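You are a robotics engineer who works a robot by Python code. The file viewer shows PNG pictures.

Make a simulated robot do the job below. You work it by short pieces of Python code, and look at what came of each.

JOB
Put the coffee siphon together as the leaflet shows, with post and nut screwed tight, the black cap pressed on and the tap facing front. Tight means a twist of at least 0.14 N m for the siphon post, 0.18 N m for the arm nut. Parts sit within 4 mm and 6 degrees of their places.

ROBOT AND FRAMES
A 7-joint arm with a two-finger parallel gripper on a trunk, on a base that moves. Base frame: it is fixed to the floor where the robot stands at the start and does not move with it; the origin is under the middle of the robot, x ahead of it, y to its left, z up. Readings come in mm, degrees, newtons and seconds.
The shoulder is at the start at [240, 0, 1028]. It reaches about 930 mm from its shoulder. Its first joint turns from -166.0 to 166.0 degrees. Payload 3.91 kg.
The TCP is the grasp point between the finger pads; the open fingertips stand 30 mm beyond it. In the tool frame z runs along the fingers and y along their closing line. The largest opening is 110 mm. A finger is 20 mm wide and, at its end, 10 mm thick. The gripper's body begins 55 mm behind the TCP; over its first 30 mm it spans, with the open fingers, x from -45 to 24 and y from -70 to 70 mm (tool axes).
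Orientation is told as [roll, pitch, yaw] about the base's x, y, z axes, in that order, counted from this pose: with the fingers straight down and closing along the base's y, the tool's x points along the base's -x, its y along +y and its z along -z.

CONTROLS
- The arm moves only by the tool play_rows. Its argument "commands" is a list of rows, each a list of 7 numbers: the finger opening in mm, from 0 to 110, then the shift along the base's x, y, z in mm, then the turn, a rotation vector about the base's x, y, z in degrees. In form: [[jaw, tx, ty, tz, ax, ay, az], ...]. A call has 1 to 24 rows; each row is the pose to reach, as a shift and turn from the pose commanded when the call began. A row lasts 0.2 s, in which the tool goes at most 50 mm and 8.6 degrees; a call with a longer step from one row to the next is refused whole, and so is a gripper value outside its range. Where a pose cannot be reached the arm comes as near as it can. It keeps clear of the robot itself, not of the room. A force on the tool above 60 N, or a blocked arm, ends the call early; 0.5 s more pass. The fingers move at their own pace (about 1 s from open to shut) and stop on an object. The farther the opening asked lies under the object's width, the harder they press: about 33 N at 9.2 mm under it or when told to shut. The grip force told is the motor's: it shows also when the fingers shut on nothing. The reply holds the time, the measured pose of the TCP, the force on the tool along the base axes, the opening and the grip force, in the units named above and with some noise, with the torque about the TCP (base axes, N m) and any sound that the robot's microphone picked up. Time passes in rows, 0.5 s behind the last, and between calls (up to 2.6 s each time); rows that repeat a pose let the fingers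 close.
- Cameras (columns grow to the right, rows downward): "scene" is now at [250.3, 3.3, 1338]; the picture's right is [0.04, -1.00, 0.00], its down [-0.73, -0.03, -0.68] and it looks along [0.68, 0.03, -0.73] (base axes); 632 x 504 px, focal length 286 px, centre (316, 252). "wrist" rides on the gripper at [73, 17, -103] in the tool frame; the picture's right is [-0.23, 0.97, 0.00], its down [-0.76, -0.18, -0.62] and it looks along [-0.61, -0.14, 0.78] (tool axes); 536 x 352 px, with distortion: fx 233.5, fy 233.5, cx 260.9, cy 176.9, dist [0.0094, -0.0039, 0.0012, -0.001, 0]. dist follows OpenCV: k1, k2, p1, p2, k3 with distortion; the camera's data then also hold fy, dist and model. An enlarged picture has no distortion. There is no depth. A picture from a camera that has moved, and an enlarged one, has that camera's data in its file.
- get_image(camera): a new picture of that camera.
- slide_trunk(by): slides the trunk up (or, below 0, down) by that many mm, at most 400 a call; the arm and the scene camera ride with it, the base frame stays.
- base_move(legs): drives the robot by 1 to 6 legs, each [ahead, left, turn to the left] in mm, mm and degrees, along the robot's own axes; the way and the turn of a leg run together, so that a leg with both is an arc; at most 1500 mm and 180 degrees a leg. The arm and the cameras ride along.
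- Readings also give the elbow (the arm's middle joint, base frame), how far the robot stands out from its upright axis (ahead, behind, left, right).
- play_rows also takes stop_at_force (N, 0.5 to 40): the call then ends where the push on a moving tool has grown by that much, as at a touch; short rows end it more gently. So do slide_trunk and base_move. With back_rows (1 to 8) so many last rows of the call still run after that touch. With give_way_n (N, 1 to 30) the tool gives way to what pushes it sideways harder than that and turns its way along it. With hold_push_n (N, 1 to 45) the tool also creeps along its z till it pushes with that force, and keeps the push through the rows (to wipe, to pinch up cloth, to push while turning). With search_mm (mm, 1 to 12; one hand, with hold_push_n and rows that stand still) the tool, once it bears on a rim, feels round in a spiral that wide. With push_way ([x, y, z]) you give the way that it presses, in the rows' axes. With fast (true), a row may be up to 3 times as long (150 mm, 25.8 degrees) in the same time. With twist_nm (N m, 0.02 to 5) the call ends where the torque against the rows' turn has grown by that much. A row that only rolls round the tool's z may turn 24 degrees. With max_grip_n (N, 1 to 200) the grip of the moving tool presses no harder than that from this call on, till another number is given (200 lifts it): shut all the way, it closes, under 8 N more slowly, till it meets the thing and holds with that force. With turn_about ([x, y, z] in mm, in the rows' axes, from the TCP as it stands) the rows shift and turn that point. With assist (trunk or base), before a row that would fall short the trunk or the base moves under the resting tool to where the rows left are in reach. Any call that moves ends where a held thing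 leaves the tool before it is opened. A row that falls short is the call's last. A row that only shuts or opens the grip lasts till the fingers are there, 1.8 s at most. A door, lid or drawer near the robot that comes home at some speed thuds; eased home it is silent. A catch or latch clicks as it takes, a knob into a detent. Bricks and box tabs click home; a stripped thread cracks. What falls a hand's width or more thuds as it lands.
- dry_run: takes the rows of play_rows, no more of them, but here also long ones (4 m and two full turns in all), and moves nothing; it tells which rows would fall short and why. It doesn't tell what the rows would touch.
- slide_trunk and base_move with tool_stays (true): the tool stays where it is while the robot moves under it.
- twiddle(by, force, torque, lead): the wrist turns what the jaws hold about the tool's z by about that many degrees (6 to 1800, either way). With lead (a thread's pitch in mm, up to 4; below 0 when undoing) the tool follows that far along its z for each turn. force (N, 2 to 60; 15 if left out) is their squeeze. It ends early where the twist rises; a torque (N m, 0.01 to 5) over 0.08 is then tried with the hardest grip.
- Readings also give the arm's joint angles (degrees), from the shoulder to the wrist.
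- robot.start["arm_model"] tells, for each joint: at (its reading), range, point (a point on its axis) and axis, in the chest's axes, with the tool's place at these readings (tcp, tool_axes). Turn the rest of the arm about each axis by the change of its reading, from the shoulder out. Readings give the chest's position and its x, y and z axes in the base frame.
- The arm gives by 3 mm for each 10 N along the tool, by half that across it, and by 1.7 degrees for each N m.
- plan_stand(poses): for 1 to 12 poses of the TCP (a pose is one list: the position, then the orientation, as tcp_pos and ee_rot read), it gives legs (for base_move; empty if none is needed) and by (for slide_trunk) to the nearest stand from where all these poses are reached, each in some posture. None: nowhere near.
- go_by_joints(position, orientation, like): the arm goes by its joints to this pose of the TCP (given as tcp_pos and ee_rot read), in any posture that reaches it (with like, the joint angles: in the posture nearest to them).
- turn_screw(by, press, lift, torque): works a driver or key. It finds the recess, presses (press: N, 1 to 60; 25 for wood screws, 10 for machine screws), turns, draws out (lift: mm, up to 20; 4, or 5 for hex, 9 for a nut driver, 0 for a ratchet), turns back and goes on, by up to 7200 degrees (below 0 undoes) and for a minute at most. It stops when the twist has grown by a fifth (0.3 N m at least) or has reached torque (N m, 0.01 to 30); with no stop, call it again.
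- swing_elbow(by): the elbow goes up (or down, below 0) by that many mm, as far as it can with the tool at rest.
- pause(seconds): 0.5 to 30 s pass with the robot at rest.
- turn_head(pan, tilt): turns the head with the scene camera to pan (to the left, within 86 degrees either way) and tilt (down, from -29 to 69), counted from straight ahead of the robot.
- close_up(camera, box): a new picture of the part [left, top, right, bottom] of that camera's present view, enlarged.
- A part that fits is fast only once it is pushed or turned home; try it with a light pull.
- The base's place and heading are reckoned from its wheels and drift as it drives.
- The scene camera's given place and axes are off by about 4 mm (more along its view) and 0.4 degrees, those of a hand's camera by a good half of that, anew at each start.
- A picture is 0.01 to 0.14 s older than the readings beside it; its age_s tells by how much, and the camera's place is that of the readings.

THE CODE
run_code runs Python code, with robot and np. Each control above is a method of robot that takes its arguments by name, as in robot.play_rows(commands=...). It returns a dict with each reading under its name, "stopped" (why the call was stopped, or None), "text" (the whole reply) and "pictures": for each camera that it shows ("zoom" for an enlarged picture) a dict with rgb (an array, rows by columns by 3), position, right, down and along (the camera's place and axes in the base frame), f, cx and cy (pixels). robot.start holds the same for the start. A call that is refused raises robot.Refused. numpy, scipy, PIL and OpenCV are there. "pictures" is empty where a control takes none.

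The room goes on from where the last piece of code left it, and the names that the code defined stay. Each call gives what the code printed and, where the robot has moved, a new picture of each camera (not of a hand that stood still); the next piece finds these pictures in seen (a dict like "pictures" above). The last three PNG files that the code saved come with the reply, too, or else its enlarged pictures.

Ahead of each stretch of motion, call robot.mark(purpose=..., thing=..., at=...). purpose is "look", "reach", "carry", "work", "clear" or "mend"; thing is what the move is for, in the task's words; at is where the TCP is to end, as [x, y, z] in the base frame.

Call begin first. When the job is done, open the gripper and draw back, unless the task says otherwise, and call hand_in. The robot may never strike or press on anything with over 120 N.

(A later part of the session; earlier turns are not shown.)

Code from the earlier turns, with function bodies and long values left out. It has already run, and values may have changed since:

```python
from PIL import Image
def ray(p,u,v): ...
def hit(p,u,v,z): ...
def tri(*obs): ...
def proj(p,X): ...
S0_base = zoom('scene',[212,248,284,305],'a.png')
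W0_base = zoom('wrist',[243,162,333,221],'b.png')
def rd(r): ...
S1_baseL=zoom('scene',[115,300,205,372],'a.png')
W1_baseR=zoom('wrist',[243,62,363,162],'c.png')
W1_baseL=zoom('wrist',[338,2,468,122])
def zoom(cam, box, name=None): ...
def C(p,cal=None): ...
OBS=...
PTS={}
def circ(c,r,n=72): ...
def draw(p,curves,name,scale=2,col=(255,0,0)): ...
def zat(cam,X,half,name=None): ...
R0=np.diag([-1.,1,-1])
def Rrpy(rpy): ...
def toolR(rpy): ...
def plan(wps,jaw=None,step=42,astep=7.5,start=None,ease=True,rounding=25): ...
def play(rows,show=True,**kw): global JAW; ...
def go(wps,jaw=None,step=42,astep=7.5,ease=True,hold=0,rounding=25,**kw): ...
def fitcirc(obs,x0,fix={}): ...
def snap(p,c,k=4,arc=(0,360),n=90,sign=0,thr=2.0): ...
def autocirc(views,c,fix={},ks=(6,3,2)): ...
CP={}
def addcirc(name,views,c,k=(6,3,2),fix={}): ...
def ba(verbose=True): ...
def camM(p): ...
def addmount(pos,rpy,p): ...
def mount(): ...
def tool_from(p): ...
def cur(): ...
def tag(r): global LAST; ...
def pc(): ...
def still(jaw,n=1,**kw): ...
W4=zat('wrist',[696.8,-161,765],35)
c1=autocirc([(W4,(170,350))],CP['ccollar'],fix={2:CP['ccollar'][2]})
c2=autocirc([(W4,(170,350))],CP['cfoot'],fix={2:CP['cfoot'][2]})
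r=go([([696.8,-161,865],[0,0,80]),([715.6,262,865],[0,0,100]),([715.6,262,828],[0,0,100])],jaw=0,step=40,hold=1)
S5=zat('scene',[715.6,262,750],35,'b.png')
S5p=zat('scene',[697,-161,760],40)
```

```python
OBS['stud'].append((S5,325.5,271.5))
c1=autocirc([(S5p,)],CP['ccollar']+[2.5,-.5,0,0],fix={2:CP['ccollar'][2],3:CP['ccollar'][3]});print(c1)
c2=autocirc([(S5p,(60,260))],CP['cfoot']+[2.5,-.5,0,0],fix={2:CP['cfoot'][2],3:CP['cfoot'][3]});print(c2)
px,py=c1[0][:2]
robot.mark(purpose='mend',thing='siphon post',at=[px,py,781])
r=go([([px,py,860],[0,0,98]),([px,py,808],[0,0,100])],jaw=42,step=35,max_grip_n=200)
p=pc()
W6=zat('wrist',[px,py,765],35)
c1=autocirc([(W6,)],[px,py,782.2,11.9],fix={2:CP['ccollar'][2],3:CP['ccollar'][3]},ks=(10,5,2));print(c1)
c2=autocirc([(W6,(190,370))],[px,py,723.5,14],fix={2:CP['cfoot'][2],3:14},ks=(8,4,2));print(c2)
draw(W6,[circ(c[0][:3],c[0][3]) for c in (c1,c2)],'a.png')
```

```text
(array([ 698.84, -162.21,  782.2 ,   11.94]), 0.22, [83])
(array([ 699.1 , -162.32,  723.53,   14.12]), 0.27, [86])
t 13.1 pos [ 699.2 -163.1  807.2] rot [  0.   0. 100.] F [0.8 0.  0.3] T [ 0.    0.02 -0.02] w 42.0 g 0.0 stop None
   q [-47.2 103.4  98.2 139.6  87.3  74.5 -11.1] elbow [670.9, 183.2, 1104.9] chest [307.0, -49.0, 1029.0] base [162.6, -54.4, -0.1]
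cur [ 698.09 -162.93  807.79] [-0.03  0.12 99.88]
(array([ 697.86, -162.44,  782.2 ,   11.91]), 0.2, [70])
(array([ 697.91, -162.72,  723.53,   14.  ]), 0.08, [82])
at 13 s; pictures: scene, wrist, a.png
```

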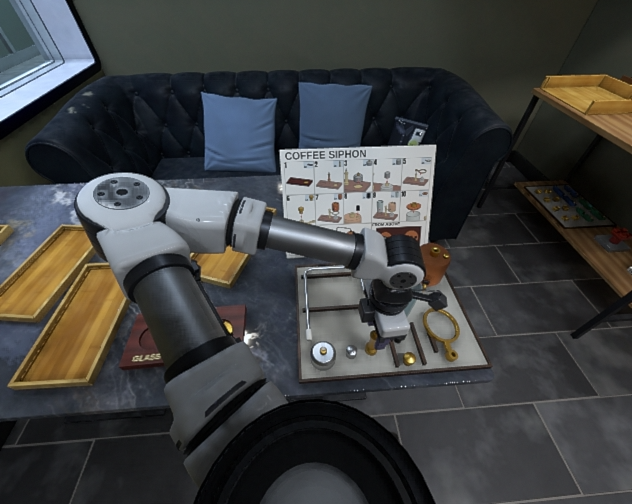

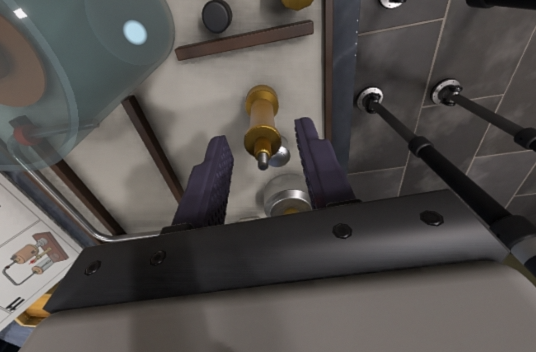

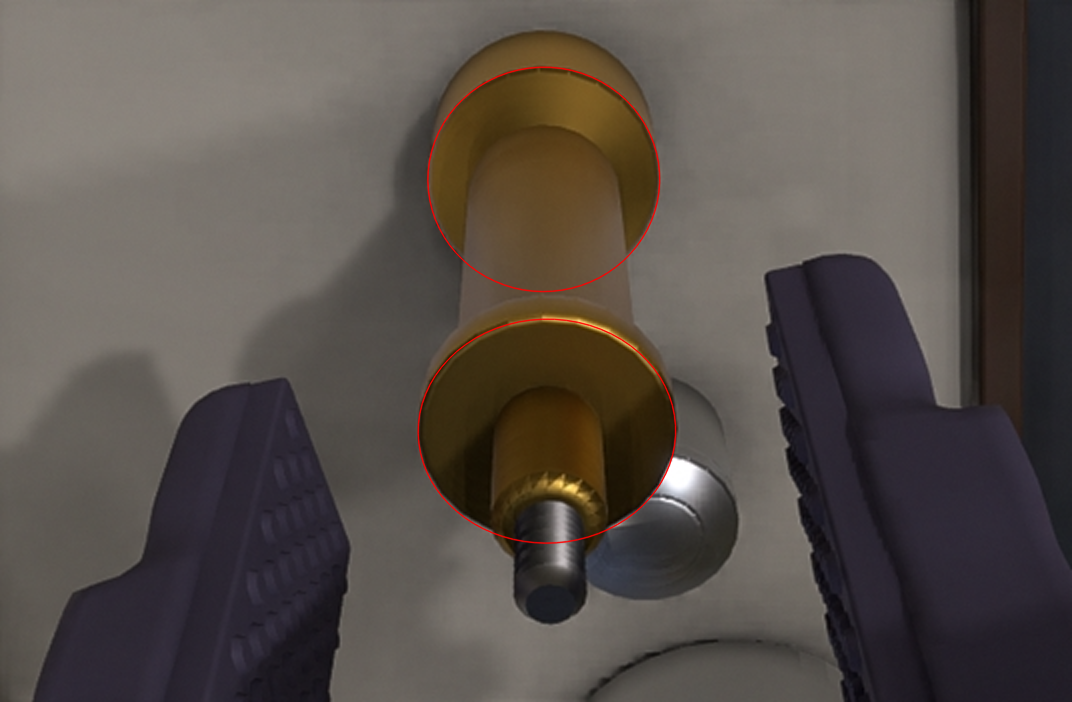

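```python
r=go([([697.9,-162.5,781],[0,0,100])],jaw=36,step=25)
p=pc()
r=still(0,2)
F0=np.array(r['contact_force'])
W7a=zat('wrist',[px,py,765],35,'a.png')
r=play([[0,0,0,z,0,0,0] for z in (1.5,4,7,10,10,10)])
p=pc()
W7=zat('wrist',[px,py,775],35,'b.png')
S7=zat('scene',[px,py,750],35,'c.png')
```

```text
t 14.1 pos [ 699.3 -163.4  779.6] rot [  0.   0. 100.] F [-0.8  0.4  0.6] T [ 0.05  0.01 -0.02] w 36.2 g 0.0 stop None
   q [-46.  101.5 103.  139.4  92.2  72.8 -12.4] elbow [678.6, 183.7, 1093.6] chest [307.0, -49.1, 1028.9] base [162.6, -54.4, -0.1]
cur [ 698.04 -163.04  780.5 ] [ 0.07  0.07 99.76]
t 15.1 pos [ 699.4 -163.4  779.6] rot [  0.    0.1 100. ] F [0.1 0.9 0.8] T [ 0.01 -0.02 -0.01] w 22.9 g 32.2 stop None
   q [-46.  101.5 103.  139.4  92.2  72.8 -12.4] elbow [678.6, 183.7, 1093.6] chest [306.9, -49.1, 1029.0] base [162.6, -54.4, -0.1]
t 16.4 pos [ 698.2 -162.3  790.5] rot [  0.   0. 100.] F [-0.3 -0.3 -2.2] T [-0.01  0.02 -0.04] w 22.9 g 33.0 stop None
   q [-46.6 102.4 101.2 139.7  90.3  73.3 -11.9] elbow [673.9, 184.4, 1101.6] chest [307.0, -49.1, 1028.9] base [162.6, -54.4, -0.1]
cur [ 698.31 -162.93  790.58] [-0.    0.09 99.92]
at 16 s; pictures: scene, wrist, a.png, b.png, c.png
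```

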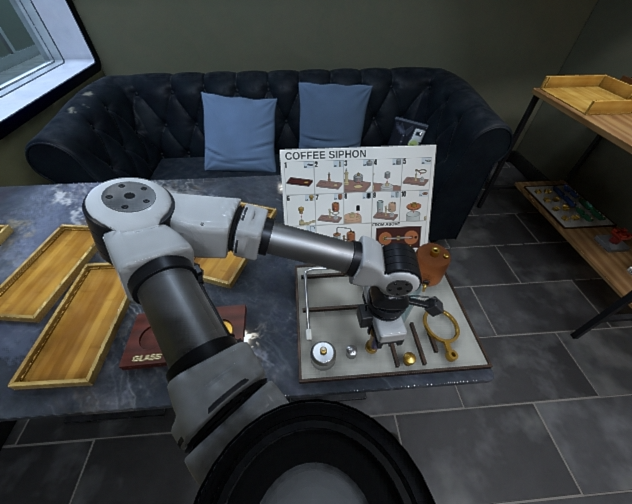

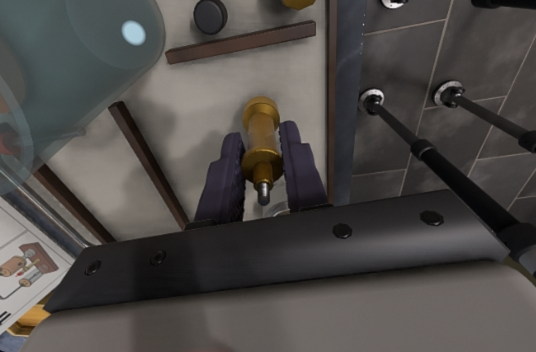

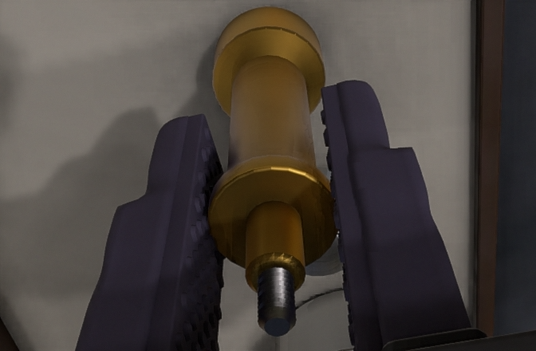

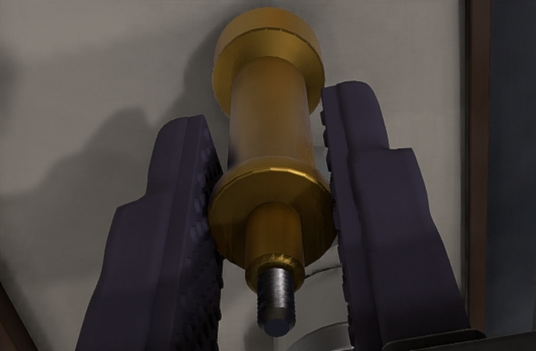

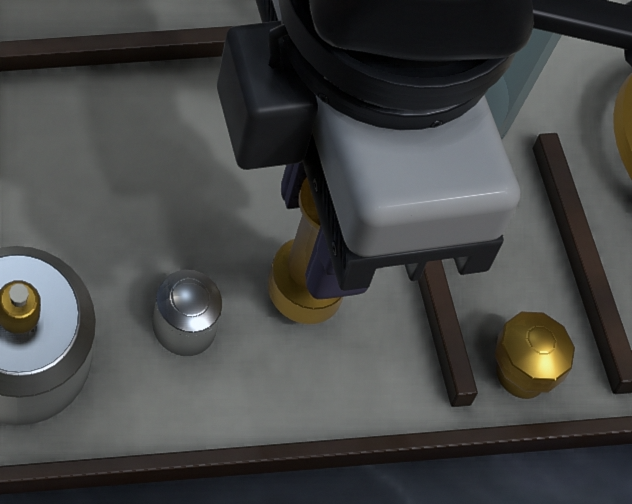

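```python
POST_DZ=780.5-710.7
def intool(p,X):
    t,R=tool_from(p);return (R.as_matrix()@R0).T@(np.array(X)-t)
robot.mark(purpose='carry',thing='siphon post',at=[715.6,262,818])
r=go([([698,-162,850],[0,0,100]),([715.6,262,850],[0,0,100]),([715.6,262,820],[0,0,100])],jaw=0,step=27,hold=1,rounding=20)
p=pc()
W8=zat('wrist',[715.6,262,765],45,'a.png')
S8=zat('scene',[715.6,262,750],35,'b.png')
```

```text
t 21.0 pos [713.9 261.9 820.7] rot [  0.1   0.1 100. ] F [-0.3  0.5 -1.6] T [-0.02  0.01 -0.02] w 22.9 g 32.7 stop None
   q [-103.2   98.3   95.4  116.8   84.9   81.5   67.3] elbow [360.0, 305.2, 1075.3] chest [306.5, -49.0, 1025.9] base [162.6, -54.4, -0.1]
cur [714.78 262.41 820.4 ] [ 0.05  0.09 99.91]
at 21 s; pictures: scene, wrist, a.png, b.png
```

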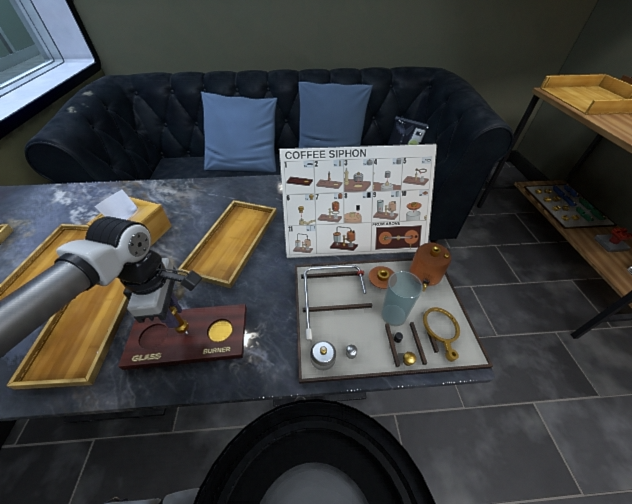

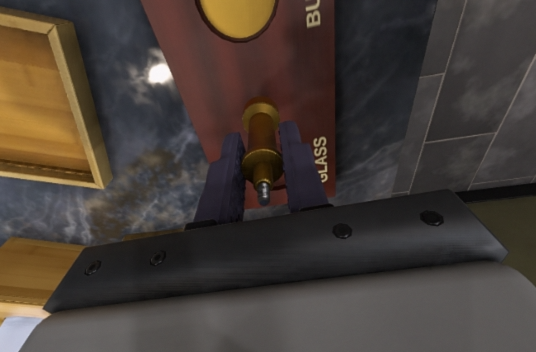

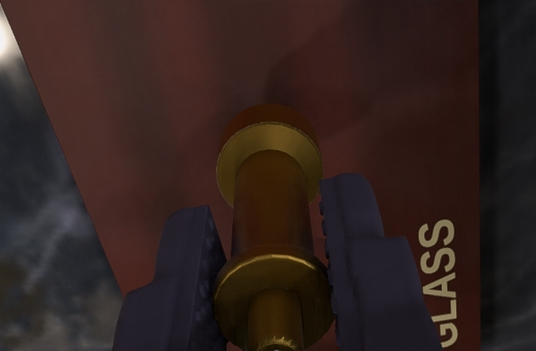

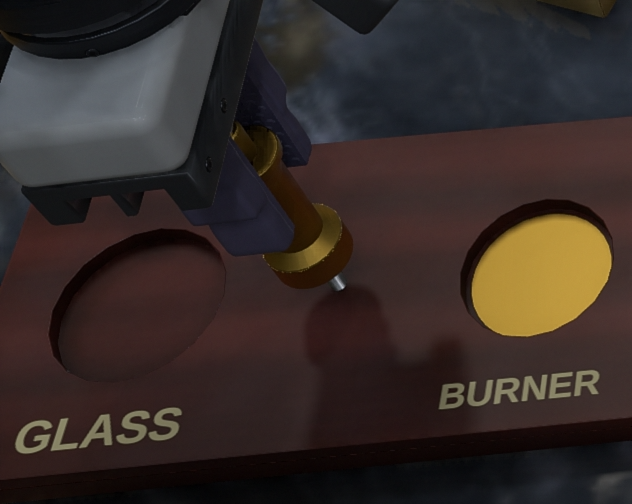

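```python
zb=PTS['cNR'][2]
b0=hit(C(S5),534,269,zb)
rec=autocirc([(S5,),(W1_baseR,),(S0_base,),(W0_base,)],[b0[0],b0[1],zb,32],fix={2:zb},ks=(5,3,2));print('burner recess',rec)
g0=hit(C(S5),135,307,zb)
grec=autocirc([(S5,),(W1_baseL,),(S1_baseL,)],[g0[0],g0[1],zb,33.5],fix={2:zb},ks=(5,3,2));print('glass recess',grec)
W8b=zoom('wrist',[180,0,345,100]);W8c=zoom('wrist',[190,110,350,215])
draw(W8b,[circ(rec[0][:3],rec[0][3]),PTS['B']],'a.png')
print(autocirc([(W8b,)],rec[0],fix={2:zb},ks=(5,3,2)))
print(autocirc([(W8b,)],rec[0],fix={3:rec[0][3]},ks=(5,3,2)))
zf=820.4-POST_DZ+12.8
f1=autocirc([(W8,(190,370))],[714.8,262.4,zf,14],fix={2:zf,3:14},ks=(6,3,2));print('foot wrist',f1)
f2=autocirc([(S8,(150,330))],[714.8,262.4,zf,14],fix={2:zf,3:14},ks=(5,3,2));print('foot scene',f2)
f3=autocirc([(W8,(190,370)),(S8,(150,330))],[714.8,262.4,zf,14],fix={3:14},ks=(5,3,2));print('foot both',f3)
k1=autocirc([(W8,(190,370))],[714.8,262.4,822.1,11.9],fix={2:822.1,3:11.9},ks=(6,3,2));print('collar wrist',k1)
print('rec scene now',autocirc([(S8,)],rec[0],fix={2:zb},ks=(5,3,2)))
draw(S8,[circ(f2[0][:3],14),circ(f2[0][:3]-[0,0,12.8],14),PTS['stud'],circ([*PTS['stud'][:2],zb],3),circ(rec[0][:3],rec[0][3]),circ(grec[0][:3],grec[0][3])],'b.png')
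draw(W8c,[circ(f1[0][:3],14),circ(k1[0][:3],11.9),PTS['cNL'],PTS['cFL'],circ(grec[0][:3],grec[0][3])],'c.png')
```

```text
burner recess (array([726.74, 187.98, 723.2 ,  29.21]), 0.3, [38, 73, 58, 57])
glass recess (array([705.17, 336.13, 723.19,  31.6 ]), 0.31, [43, 82, 67])
(array([727.39, 188.03, 723.19,  29.17]), 0.11, [45])
(array([727.41, 188.04, 722.87,  29.21]), 0.11, [45])
foot wrist (array([715.51, 262.69, 763.4 ,  14.  ]), 0.21, [79])
foot scene (array([714.82, 262.78, 763.4 ,  14.  ]), 0.28, [85])
foot both (array([715.56, 263.26, 762.18,  14.  ]), 0.22, [82, 78])
collar wrist (array([714.25, 262.33, 822.1 ,  11.9 ]), 0.14, [85])
rec scene now (array([727.11, 188.38, 723.19,  29.03]), 0.17, [86])
at 21 s; pictures: a.png, b.png, c.png
```

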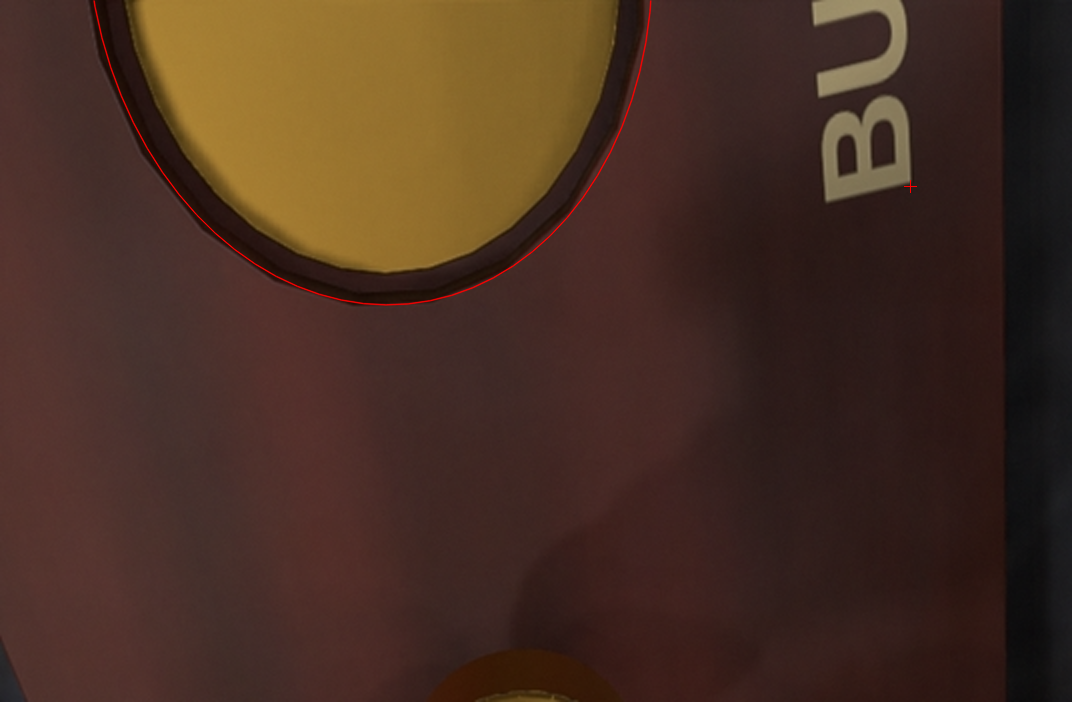

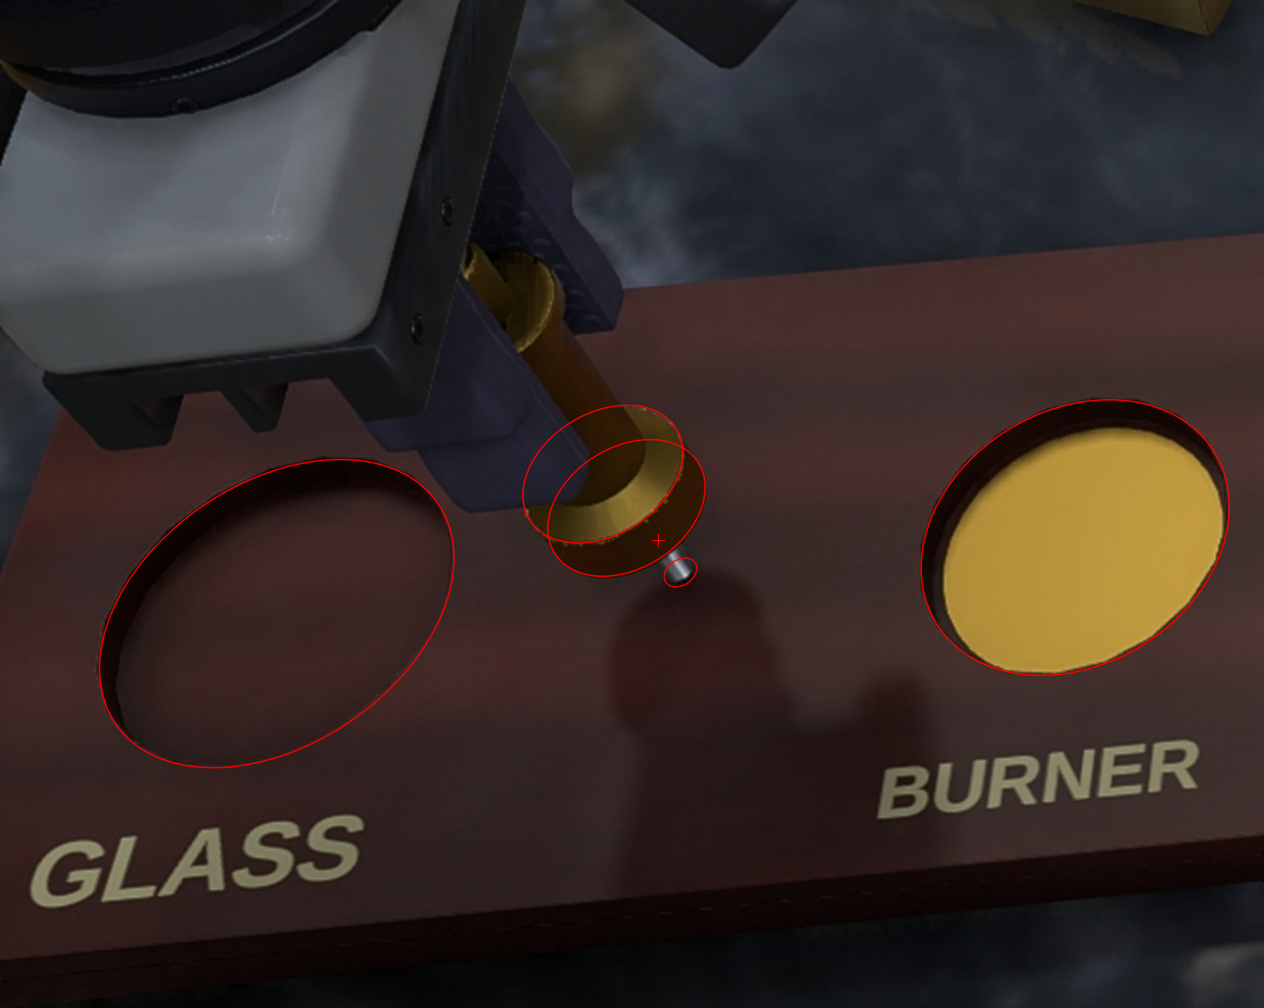

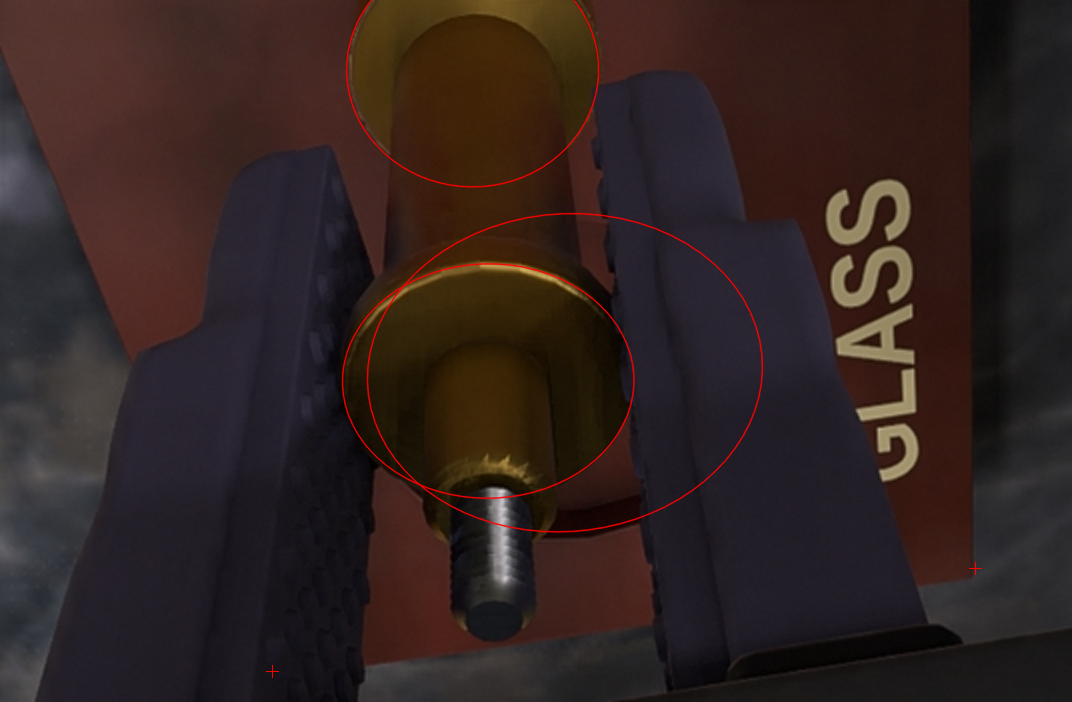

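```python
rows=[[0,0.8,-0.5,-z,0,0,0] for z in (4,8,11,13,15,17,19,21,23,25,27,28)]
r=play(rows,stop_at_force=4)
p=pc();print('foot bottom z',p[2]-POST_DZ)
W9=zat('wrist',[715.6,262,750],45,'a.png')
S9=zat('scene',[715.6,262,740],30,'b.png')
```

```text
t 23.5 pos [716.2 261.7 798.1] rot [ 0.2  0.1 99.9] F [ 0.   0.5 -2.9] T [-0.02  0.05 -0.02] w 22.9 g 32.9 stop stopped in row 10: the force on the tool changed by as much as was asked; the commanded pose now lies on the row's line, as far along as the tool got
   q [-102.4   96.9   97.9  116.2   87.2   80.    67. ] elbow [364.5, 307.5, 1064.4] chest [306.5, -49.0, 1025.9] base [162.6, -54.4, -0.1]
cur [716.62 261.59 798.34] [ 0.18  0.08 99.91]
foot bottom z 728.5448151484022
at 24 s; pictures: scene, wrist, a.png, b.png
```

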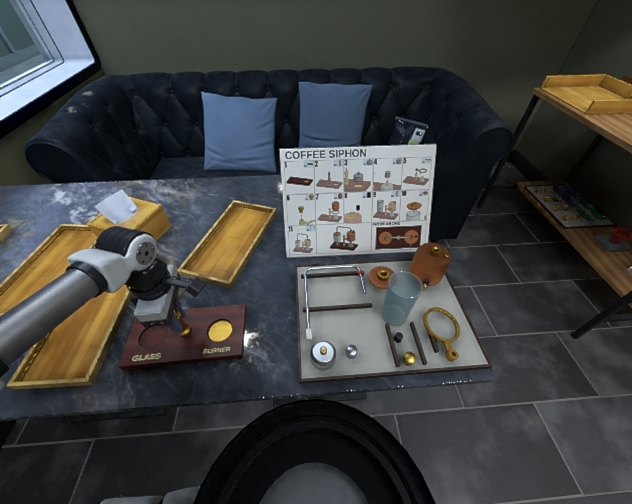

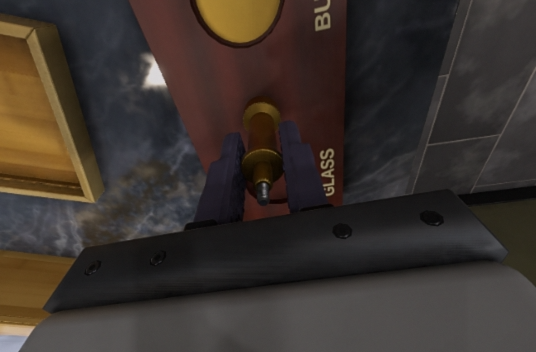

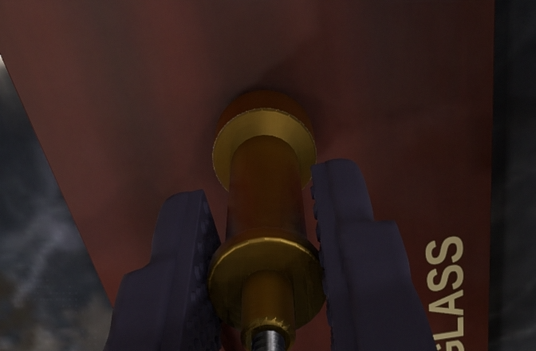

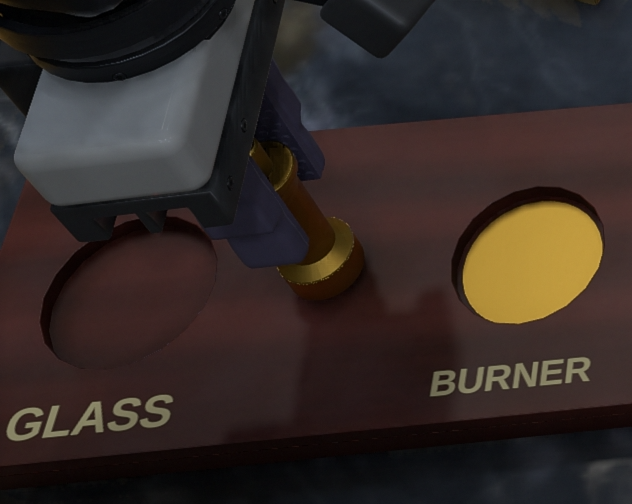

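```python
robot.mark(purpose='work',thing='siphon post',at=[716,262,794])
rows=[[0,0,0,0,0,0,0]]*3+[[0,0,0,0,0,0,-a] for a in (10,25,40,55,70,85,90)]
r=play(rows,hold_push_n=4,twist_nm=0.15)
print(r['text'])
p=pc();print('foot bottom z',p[2]-POST_DZ)
W10=zat('wrist',[715.6,262,750],45,'a.png')
S10=zat('scene',[715.6,262,740],30,'b.png')
```

```text
t 25.9 pos [716.2 261.6 797.9] rot [ 0.2 -0.3 10.4] F [3.2 0.9 1.4] T [-0.02  0.07  0.  ] w 22.9 g 33.0 stop None
   q [-102.7   96.3   97.6  116.5   87.9   80.2  156.3] elbow [361.3, 307.6, 1060.1] chest [306.5, -49.1, 1025.9] base [162.6, -54.4, -0.1]
time: 25.9
tcp_pos: [716.2, 261.6, 797.9]
ee_rot: [0.2, -0.3, 10.4]
contact_force: [3.2, 0.9, 1.4]
torque: [-0.02, 0.07, 0.0]
gripper_width: 22.9
grip_force: 33.0
joint angles: [-102.7, 96.3, 97.6, 116.5, 87.9, 80.2, 156.3]
elbow: [361.3, 307.6, 1060.1]
joints allow a turn about the tool's z of: [10.0, -330.0]
trunk travel left (down, up): [-542.0, 141.0]
robot x, y, heading: [162.6, -54.4, -0.1]
stands out: [597.0, 340.0, 417.0, 340.0]
chest position: [306.5, -49.1, 1025.9]
chest axes: [[1.0, 0.0, 0.0], [0.0, 1.0, 0.0001], [0.0, -0.0001, 1.0]]
head pan, tilt: [2.4, 47.1]
cur [715.56 261.41 797.23] [ 0.01 -0.22 10.46]
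foot bottom z 727.429078565973
at 26 s; pictures: scene, wrist, a.png, b.png
```

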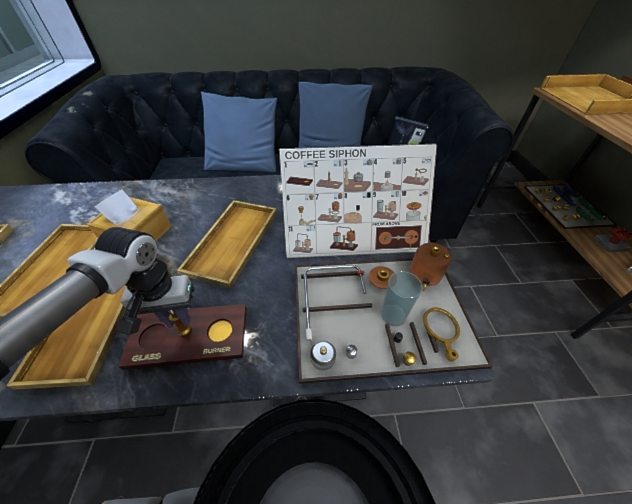

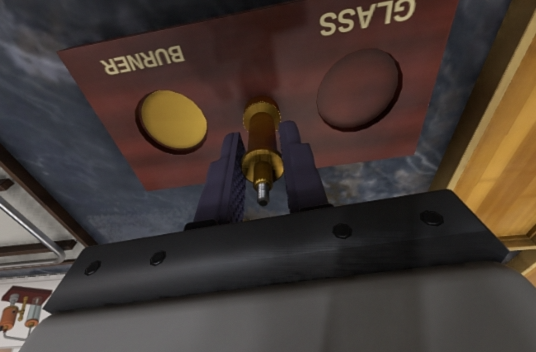

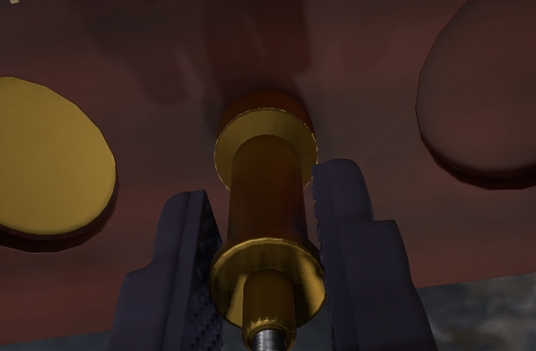

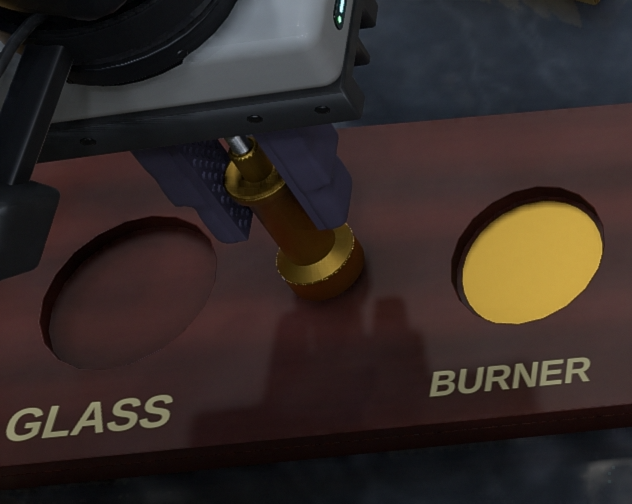

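```python
W10b=zoom('wrist',[100,20,420,200])
a=autocirc([(W10b,(-70,110))],rec[0],fix={2:zb,3:29.2},ks=(4,3,2));b=autocirc([(W10b,(-90,90))],grec[0],fix={2:zb,3:31.6},ks=(4,3,2));print(a,b,(a[0]+b[0])/2)
zf=797.2-POST_DZ+12.8
print('foot',autocirc([(W10,(100,280))],[715.6,261.4,zf,14],fix={2:zf,3:14},ks=(6,3,2)))
print('foot both',autocirc([(W10,(100,280)),(S10,(150,330))],[715.6,261.4,zf,14],fix={3:14},ks=(5,3,2)))
print('collar',autocirc([(W10,(100,280))],[715.6,261.4,798.9,11.9],fix={2:798.9,3:11.9},ks=(6,3,2)))
for S in (S9,S10): print('scene foot z',autocirc([(S,(150,330))],[716,262.3,zf,14],fix={0:716,1:262.3,3:14},ks=(5,3,2)))
draw(W10b,[circ(a[0][:3],29.2),circ(b[0][:3],31.6)]+[PTS[k] for k in('cNR','cFR','cFL','B','R')],'a.png')
```

```text
(array([724.17, 186.53, 723.19,  29.2 ]), 0.2, [85]) (array([706.11, 335.7 , 723.19,  31.6 ]), 0.13, [90]) [715.14 261.11 723.19  30.4 ]
foot (array([715.23, 261.49, 740.2 ,  14.  ]), 0.18, [87])
foot both (array([714.9 , 261.44, 743.56,  14.02]), 0.3, [73, 86])
collar (array([715.48, 261.44, 798.9 ,  11.9 ]), 0.16, [82])
scene foot z (array([716. , 262.3, 742. ,  14. ]), 0.31, [84])
scene foot z (array([716.  , 262.3 , 741.78,  14.01]), 0.31, [87])
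at 26 s; pictures: a.png
```

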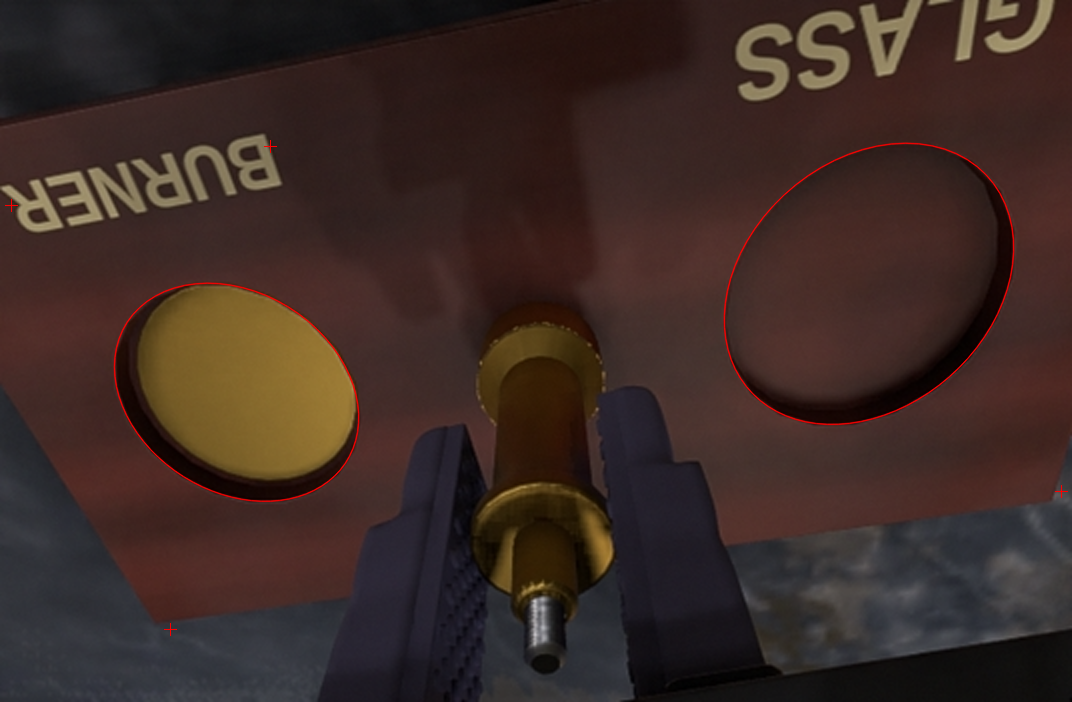

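```python
def basepose(S=None,g=None):
    S=S or zat('scene',[716,262,725],45)
    a=autocirc([(S,)],rec[0],fix={2:zb,3:29.2},ks=(6,3,2));b=autocirc([(S,)],grec[0],fix={2:zb,3:31.6},ks=(6,3,2))
    d=b[0]-a[0];print('burner',a,'glass',b,'mid',((a[0]+b[0])/2)[:2],'yaw',np.degrees(np.arctan2(-d[0],d[1])))
basepose(S5);basepose(S10)
r=tag(robot.twiddle(by=1800,force=20,torque=0.22,lead=1.0))
print(r['text'])
p=pc()
S11=zat('scene',[715.6,262,740],30,'b.png')
W11=zat('wrist',[715.6,262,750],45,'a.png')
basepose(S11)
print('scene foot z',autocirc([(S11,(150,330))],[716,262.3,738,14],fix={0:716,1:262.3,3:14},ks=(8,4,2)))
```

```text
burner (array([726.6 , 189.38, 723.19,  29.15]), 0.22, [86]) glass (array([704.83, 337.4 , 723.19,  31.56]), 0.19, [89]) mid [715.71 263.39] yaw 8.365753332603266
burner (array([727.16, 188.38, 723.19,  29.15]), 0.2, [83]) glass (array([705.66, 336.59, 723.19,  31.57]), 0.21, [88]) mid [716.41 262.48] yaw 8.255467681623287
time: 87.0
tcp_pos: [716.6, 262.7, 793.6]
ee_rot: [-0.4, -0.1, 30.2]
contact_force: [0.1, -0.2, 0.7]
mean force: [0.35, -0.3, -0.04]
torque: [-0.02, 0.03, 0.01]
gripper_width: 37.3
grip_force: 0.1
joint angles: [-103.4, 89.6, 93.3, 116.3, 91.6, 86.8, 136.9]
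elbow: [357.3, 305.8, 1019.3]
trunk travel left (down, up): [-542.0, 141.0]
robot x, y, heading: [162.6, -54.4, -0.1]
stands out: [599.0, 340.0, 416.0, 340.0]
chest position: [307.4, -48.8, 1022.5]
chest axes: [[1.0, 0.0, 0.0], [0.0, 1.0, 0.0], [0.0, 0.0, 1.0]]
head pan, tilt: [2.4, 47.1]
fingers rolled: 890.0
strokes: 6
cur [716.49 261.62 795.28] [-0.56 -0.13 30.34]
burner (array([727.07, 188.44, 723.19,  29.12]), 0.26, [87]) glass (array([705.62, 336.55, 723.19,  31.6 ]), 0.22, [55]) mid [716.34 262.5 ] yaw 8.241509358648766
scene foot z (array([716.  , 262.3 , 739.29,  14.  ]), 0.32, [76])
at 87 s; pictures: scene, wrist, b.png, a.png
```

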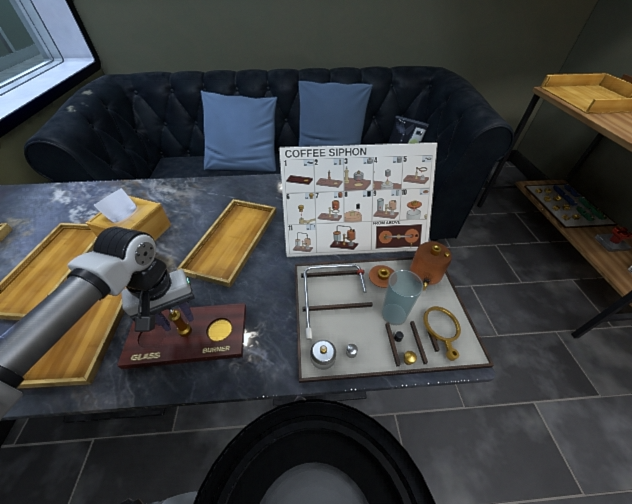

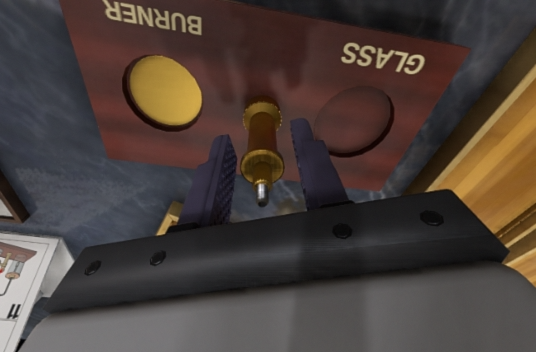

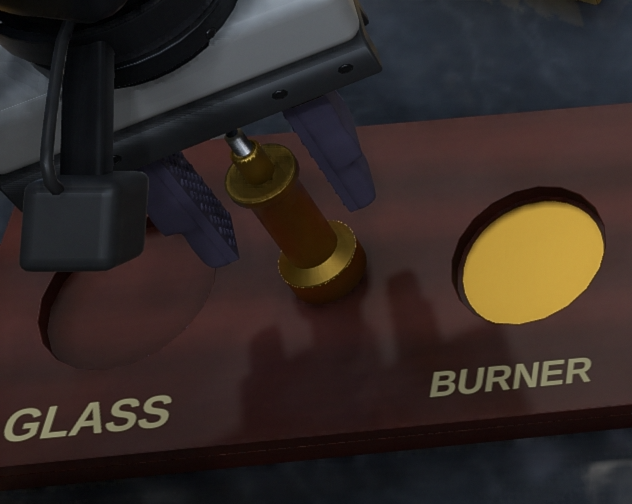

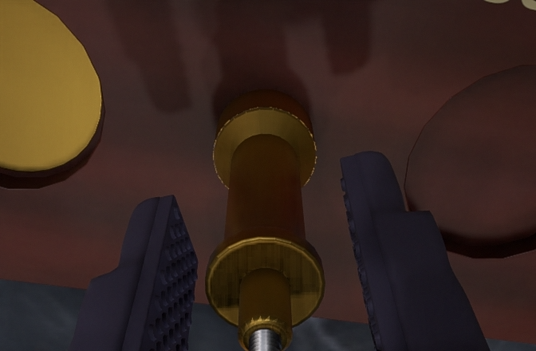

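```python
print(r['stopped'])
r=tag(robot.twiddle(by=1800,force=20,torque=0.22,lead=1.0))
print(r['text'])
p=pc()
S12=zat('scene',[715.6,262,740],30,'b.png')
W12=zat('wrist',[715.6,262,750],45,'a.png')
basepose(S12)
print('scene foot z',autocirc([(S12,(150,330))],[716,262.3,737,14],fix={0:716,1:262.3,3:14},ks=(8,4,2)))
```

```text
None
time: 136.5
tcp_pos: [716.6, 261.2, 792.1]
ee_rot: [0.0, 0.9, -130.9]
contact_force: [0.0, 0.0, 0.3]
mean force: [0.16, 0.09, -0.12]
torque: [0.01, -0.01, 0.01]
gripper_width: 37.2
grip_force: 0.1
joint angles: [-101.4, 103.9, 102.8, 116.9, 83.8, 72.2, -62.2]
elbow: [370.2, 302.7, 1103.9]
trunk travel left (down, up): [-537.0, 145.0]
robot x, y, heading: [162.6, -54.4, -0.1]
stands out: [636.0, 340.0, 415.0, 340.0]
chest position: [307.4, -48.8, 1022.5]
chest axes: [[1.0, 0.0, 0.0], [0.0, 1.0, 0.0], [0.0, 0.0, 1.0]]
head pan, tilt: [2.4, 47.1]
fingers rolled: 448.0
strokes: 6
stopped: the twist at the wrist rose to the torque asked for
cur [716.64 263.08 791.65] [  -0.05    0.91 -130.99]
burner (array([727.08, 188.42, 723.19,  29.09]), 0.3, [86]) glass (array([705.59, 336.57, 723.19,  31.59]), 0.18, [70]) mid [716.33 262.49] yaw 8.25319118805517
scene foot z (array([716.  , 262.3 , 737.68,  14.  ]), 0.34, [85])
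at 137 s; pictures: scene, wrist, b.png, a.png
```

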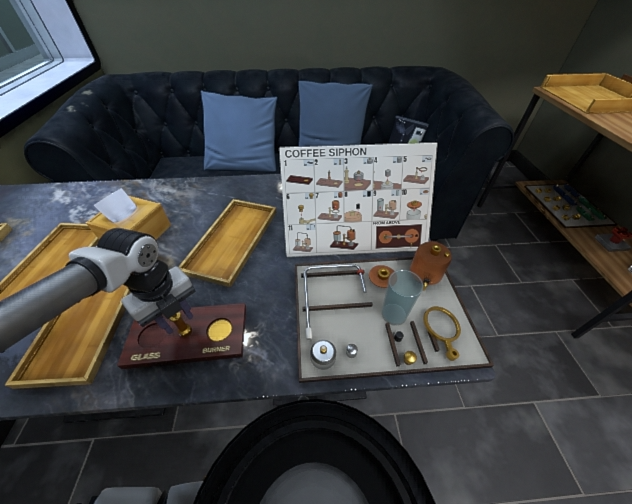

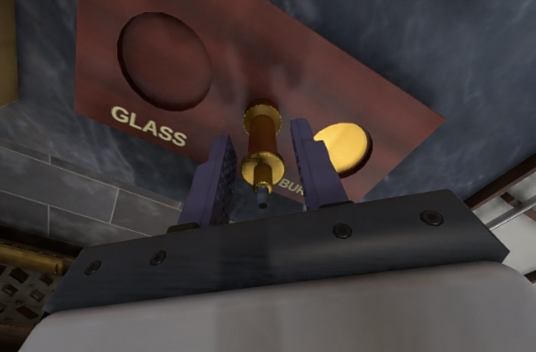

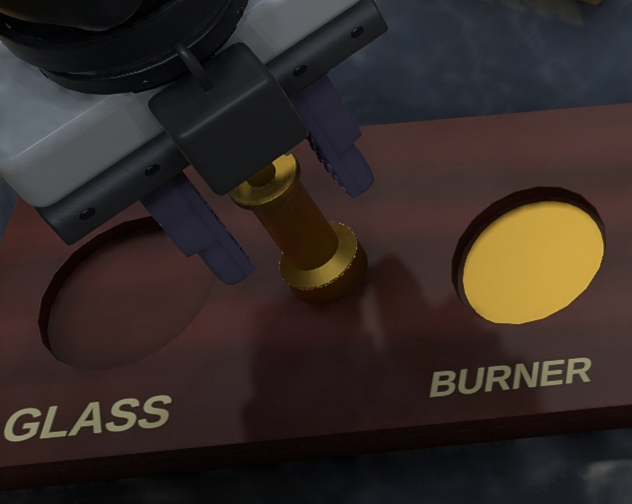

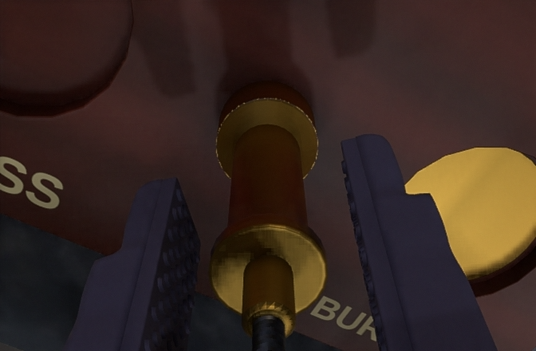

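```python
mid=np.array([716.33,262.49])
for arc in [(170,250),(200,280)]:
    print('foot bottom',autocirc([(S12,arc)],[*mid,723.5,14],fix={0:mid[0],1:mid[1],3:14},ks=(3,2)))
print('foot top',autocirc([(S12,(150,330))],[*mid,737,14],fix={0:mid[0],1:mid[1],3:14},ks=(3,2)))
S12z=zat('scene',[716,262,735],20)
q=dict(S12z);q['rgb']=np.clip((S12z['rgb']/255.)**0.6*330,0,255).astype(np.uint8)
draw(q,[circ([*mid,zb],14),circ([*mid,zb+13],14)],'a.png',scale=3,col=(0,255,0))
im=Image.open('a.png');im.crop((650,450,1250,1050)).save('a.png')
W12b=zoom('wrist',[100,0,400,197])
a=autocirc([(W12b,)],rec[0],fix={2:zb,3:29.2},ks=(8,4,2));b=autocirc([(W12b,)],grec[0],fix={2:zb,3:31.6},ks=(8,4,2));m=(a[0]+b[0])/2;print(a,b,m)
print('foot top w',autocirc([(W12,(-30,130))],[m[0],m[1],737,14],fix={0:m[0],1:m[1],3:14},ks=(6,3,2)))
print('foot bottom w',autocirc([(W12,(0,90))],[m[0],m[1],723.5,14],fix={0:m[0],1:m[1],3:14},ks=(4,3,2)))
draw(W12b,[circ(a[0][:3],29.2),circ(b[0][:3],31.6),circ([m[0],m[1],zb],14)],'b.png')
```

```text
foot bottom (array([716.33, 262.49, 723.49,  14.  ]), 0.16, [65])
foot bottom (array([716.33, 262.49, 723.61,  14.  ]), 0.18, [61])
foot top (array([716.33, 262.49, 737.32,  14.  ]), 0.31, [82])
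(array([726.98, 188.71, 723.19,  29.19]), 0.25, [60]) (array([706.15, 337.49, 723.19,  31.6 ]), 0.16, [89]) [716.57 263.1  723.19  30.39]
foot top w (array([716.57, 263.09, 735.71,  14.  ]), 0.18, [86])
foot bottom w (array([716.57, 263.1 , 722.99,  14.  ]), 0.1, [86])
at 137 s; pictures: a.png, b.png
```

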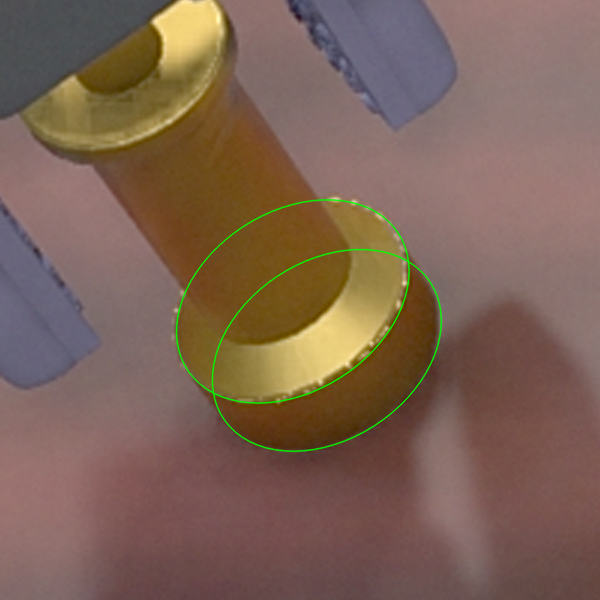

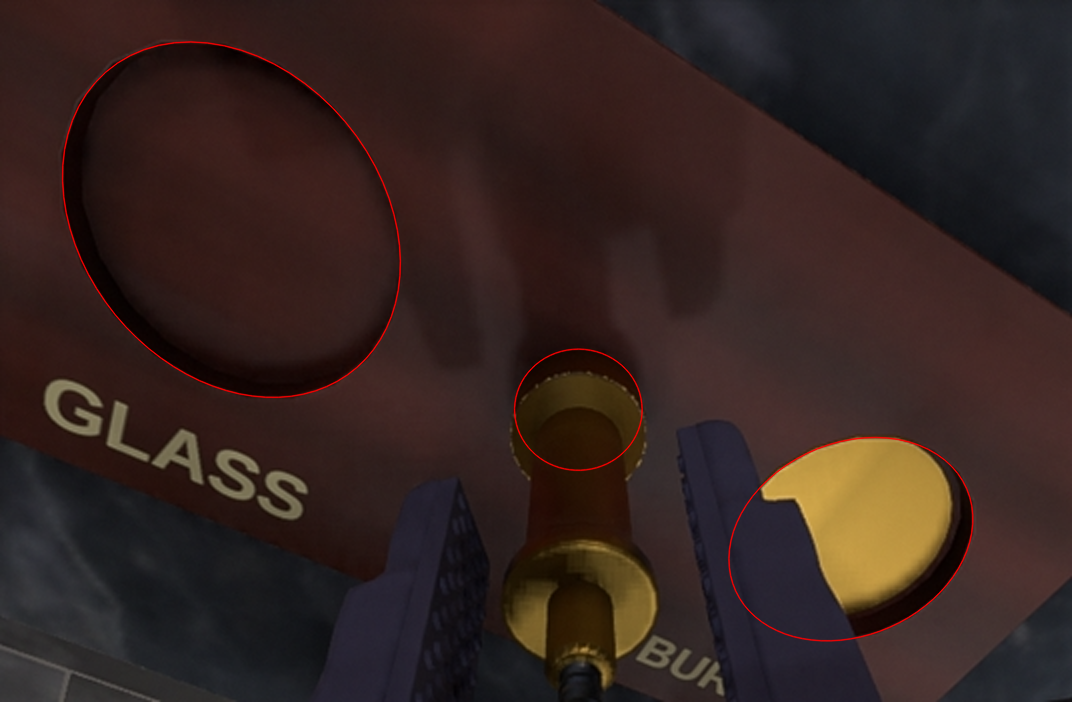

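```python
p0,r0=cur()
rv=np.degrees((Rrpy([0,0,-131])*r0.inv()).as_rotvec())
r=play([[0,0,0,0,*rv]]*5)
y0=r['ee_rot'][2]
r=play([[0,0,0,0,0,0,-1.25*(i+1)] for i in range(24)],twist_nm=0.28)
print(r['text']);print('turned',y0-r['ee_rot'][2])
```

```text
t 137.6 pos [716.8 261.4 792. ] rot [  -0.1    0.2 -130.9] F [-0.4 -0.7  0. ] T [ 0.01  0.01 -0.03] w 23.1 g 32.8 stop None
   q [-101.1  103.7  102.8  116.3   83.1   72.7  -61.7] elbow [370.4, 303.4, 1100.6] chest [307.4, -48.8, 1022.5] base [162.6, -54.4, -0.1]
t 140.2 pos [716.9 261.4 792. ] rot [   0.1    0.2 -137.4] F [ 0.2 -0.1  0.5] T [-0.02  0.01 -0.18] w 23.1 g 33.4 stop stopped in row 7: the torque grew by the amount asked; the commanded pose is now the measured one
   q [-101.2  103.5  102.6  116.3   83.2   72.8  -55.2] elbow [372.1, 300.9, 1099.9] chest [307.4, -48.7, 1022.5] base [162.6, -54.4, -0.1]
time: 140.2
tcp_pos: [716.9, 261.4, 792.0]
ee_rot: [0.1, 0.2, -137.4]
contact_force: [0.2, -0.1, 0.5]
torque: [-0.02, 0.01, -0.18]
gripper_width: 23.1
grip_force: 33.4
joint angles: [-101.2, 103.5, 102.6, 116.3, 83.2, 72.8, -55.2]
elbow: [372.1, 300.9, 1099.9]
joints allow a turn about the tool's z of: [220.0, -110.0]
trunk travel left (down, up): [-537.0, 145.0]
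robot x, y, heading: [162.6, -54.4, -0.1]
stands out: [642.0, 340.0, 415.0, 340.0]
chest position: [307.4, -48.7, 1022.5]
chest axes: [[1.0, 0.0, 0.0], [0.0, 1.0, 0.0], [0.0, 0.0, 1.0]]
head pan, tilt: [2.4, 47.1]
stopped in row 7: the torque grew by the amount asked; the commanded pose is now the measured one
turned 6.5
at 140 s; pictures: scene, wrist
```

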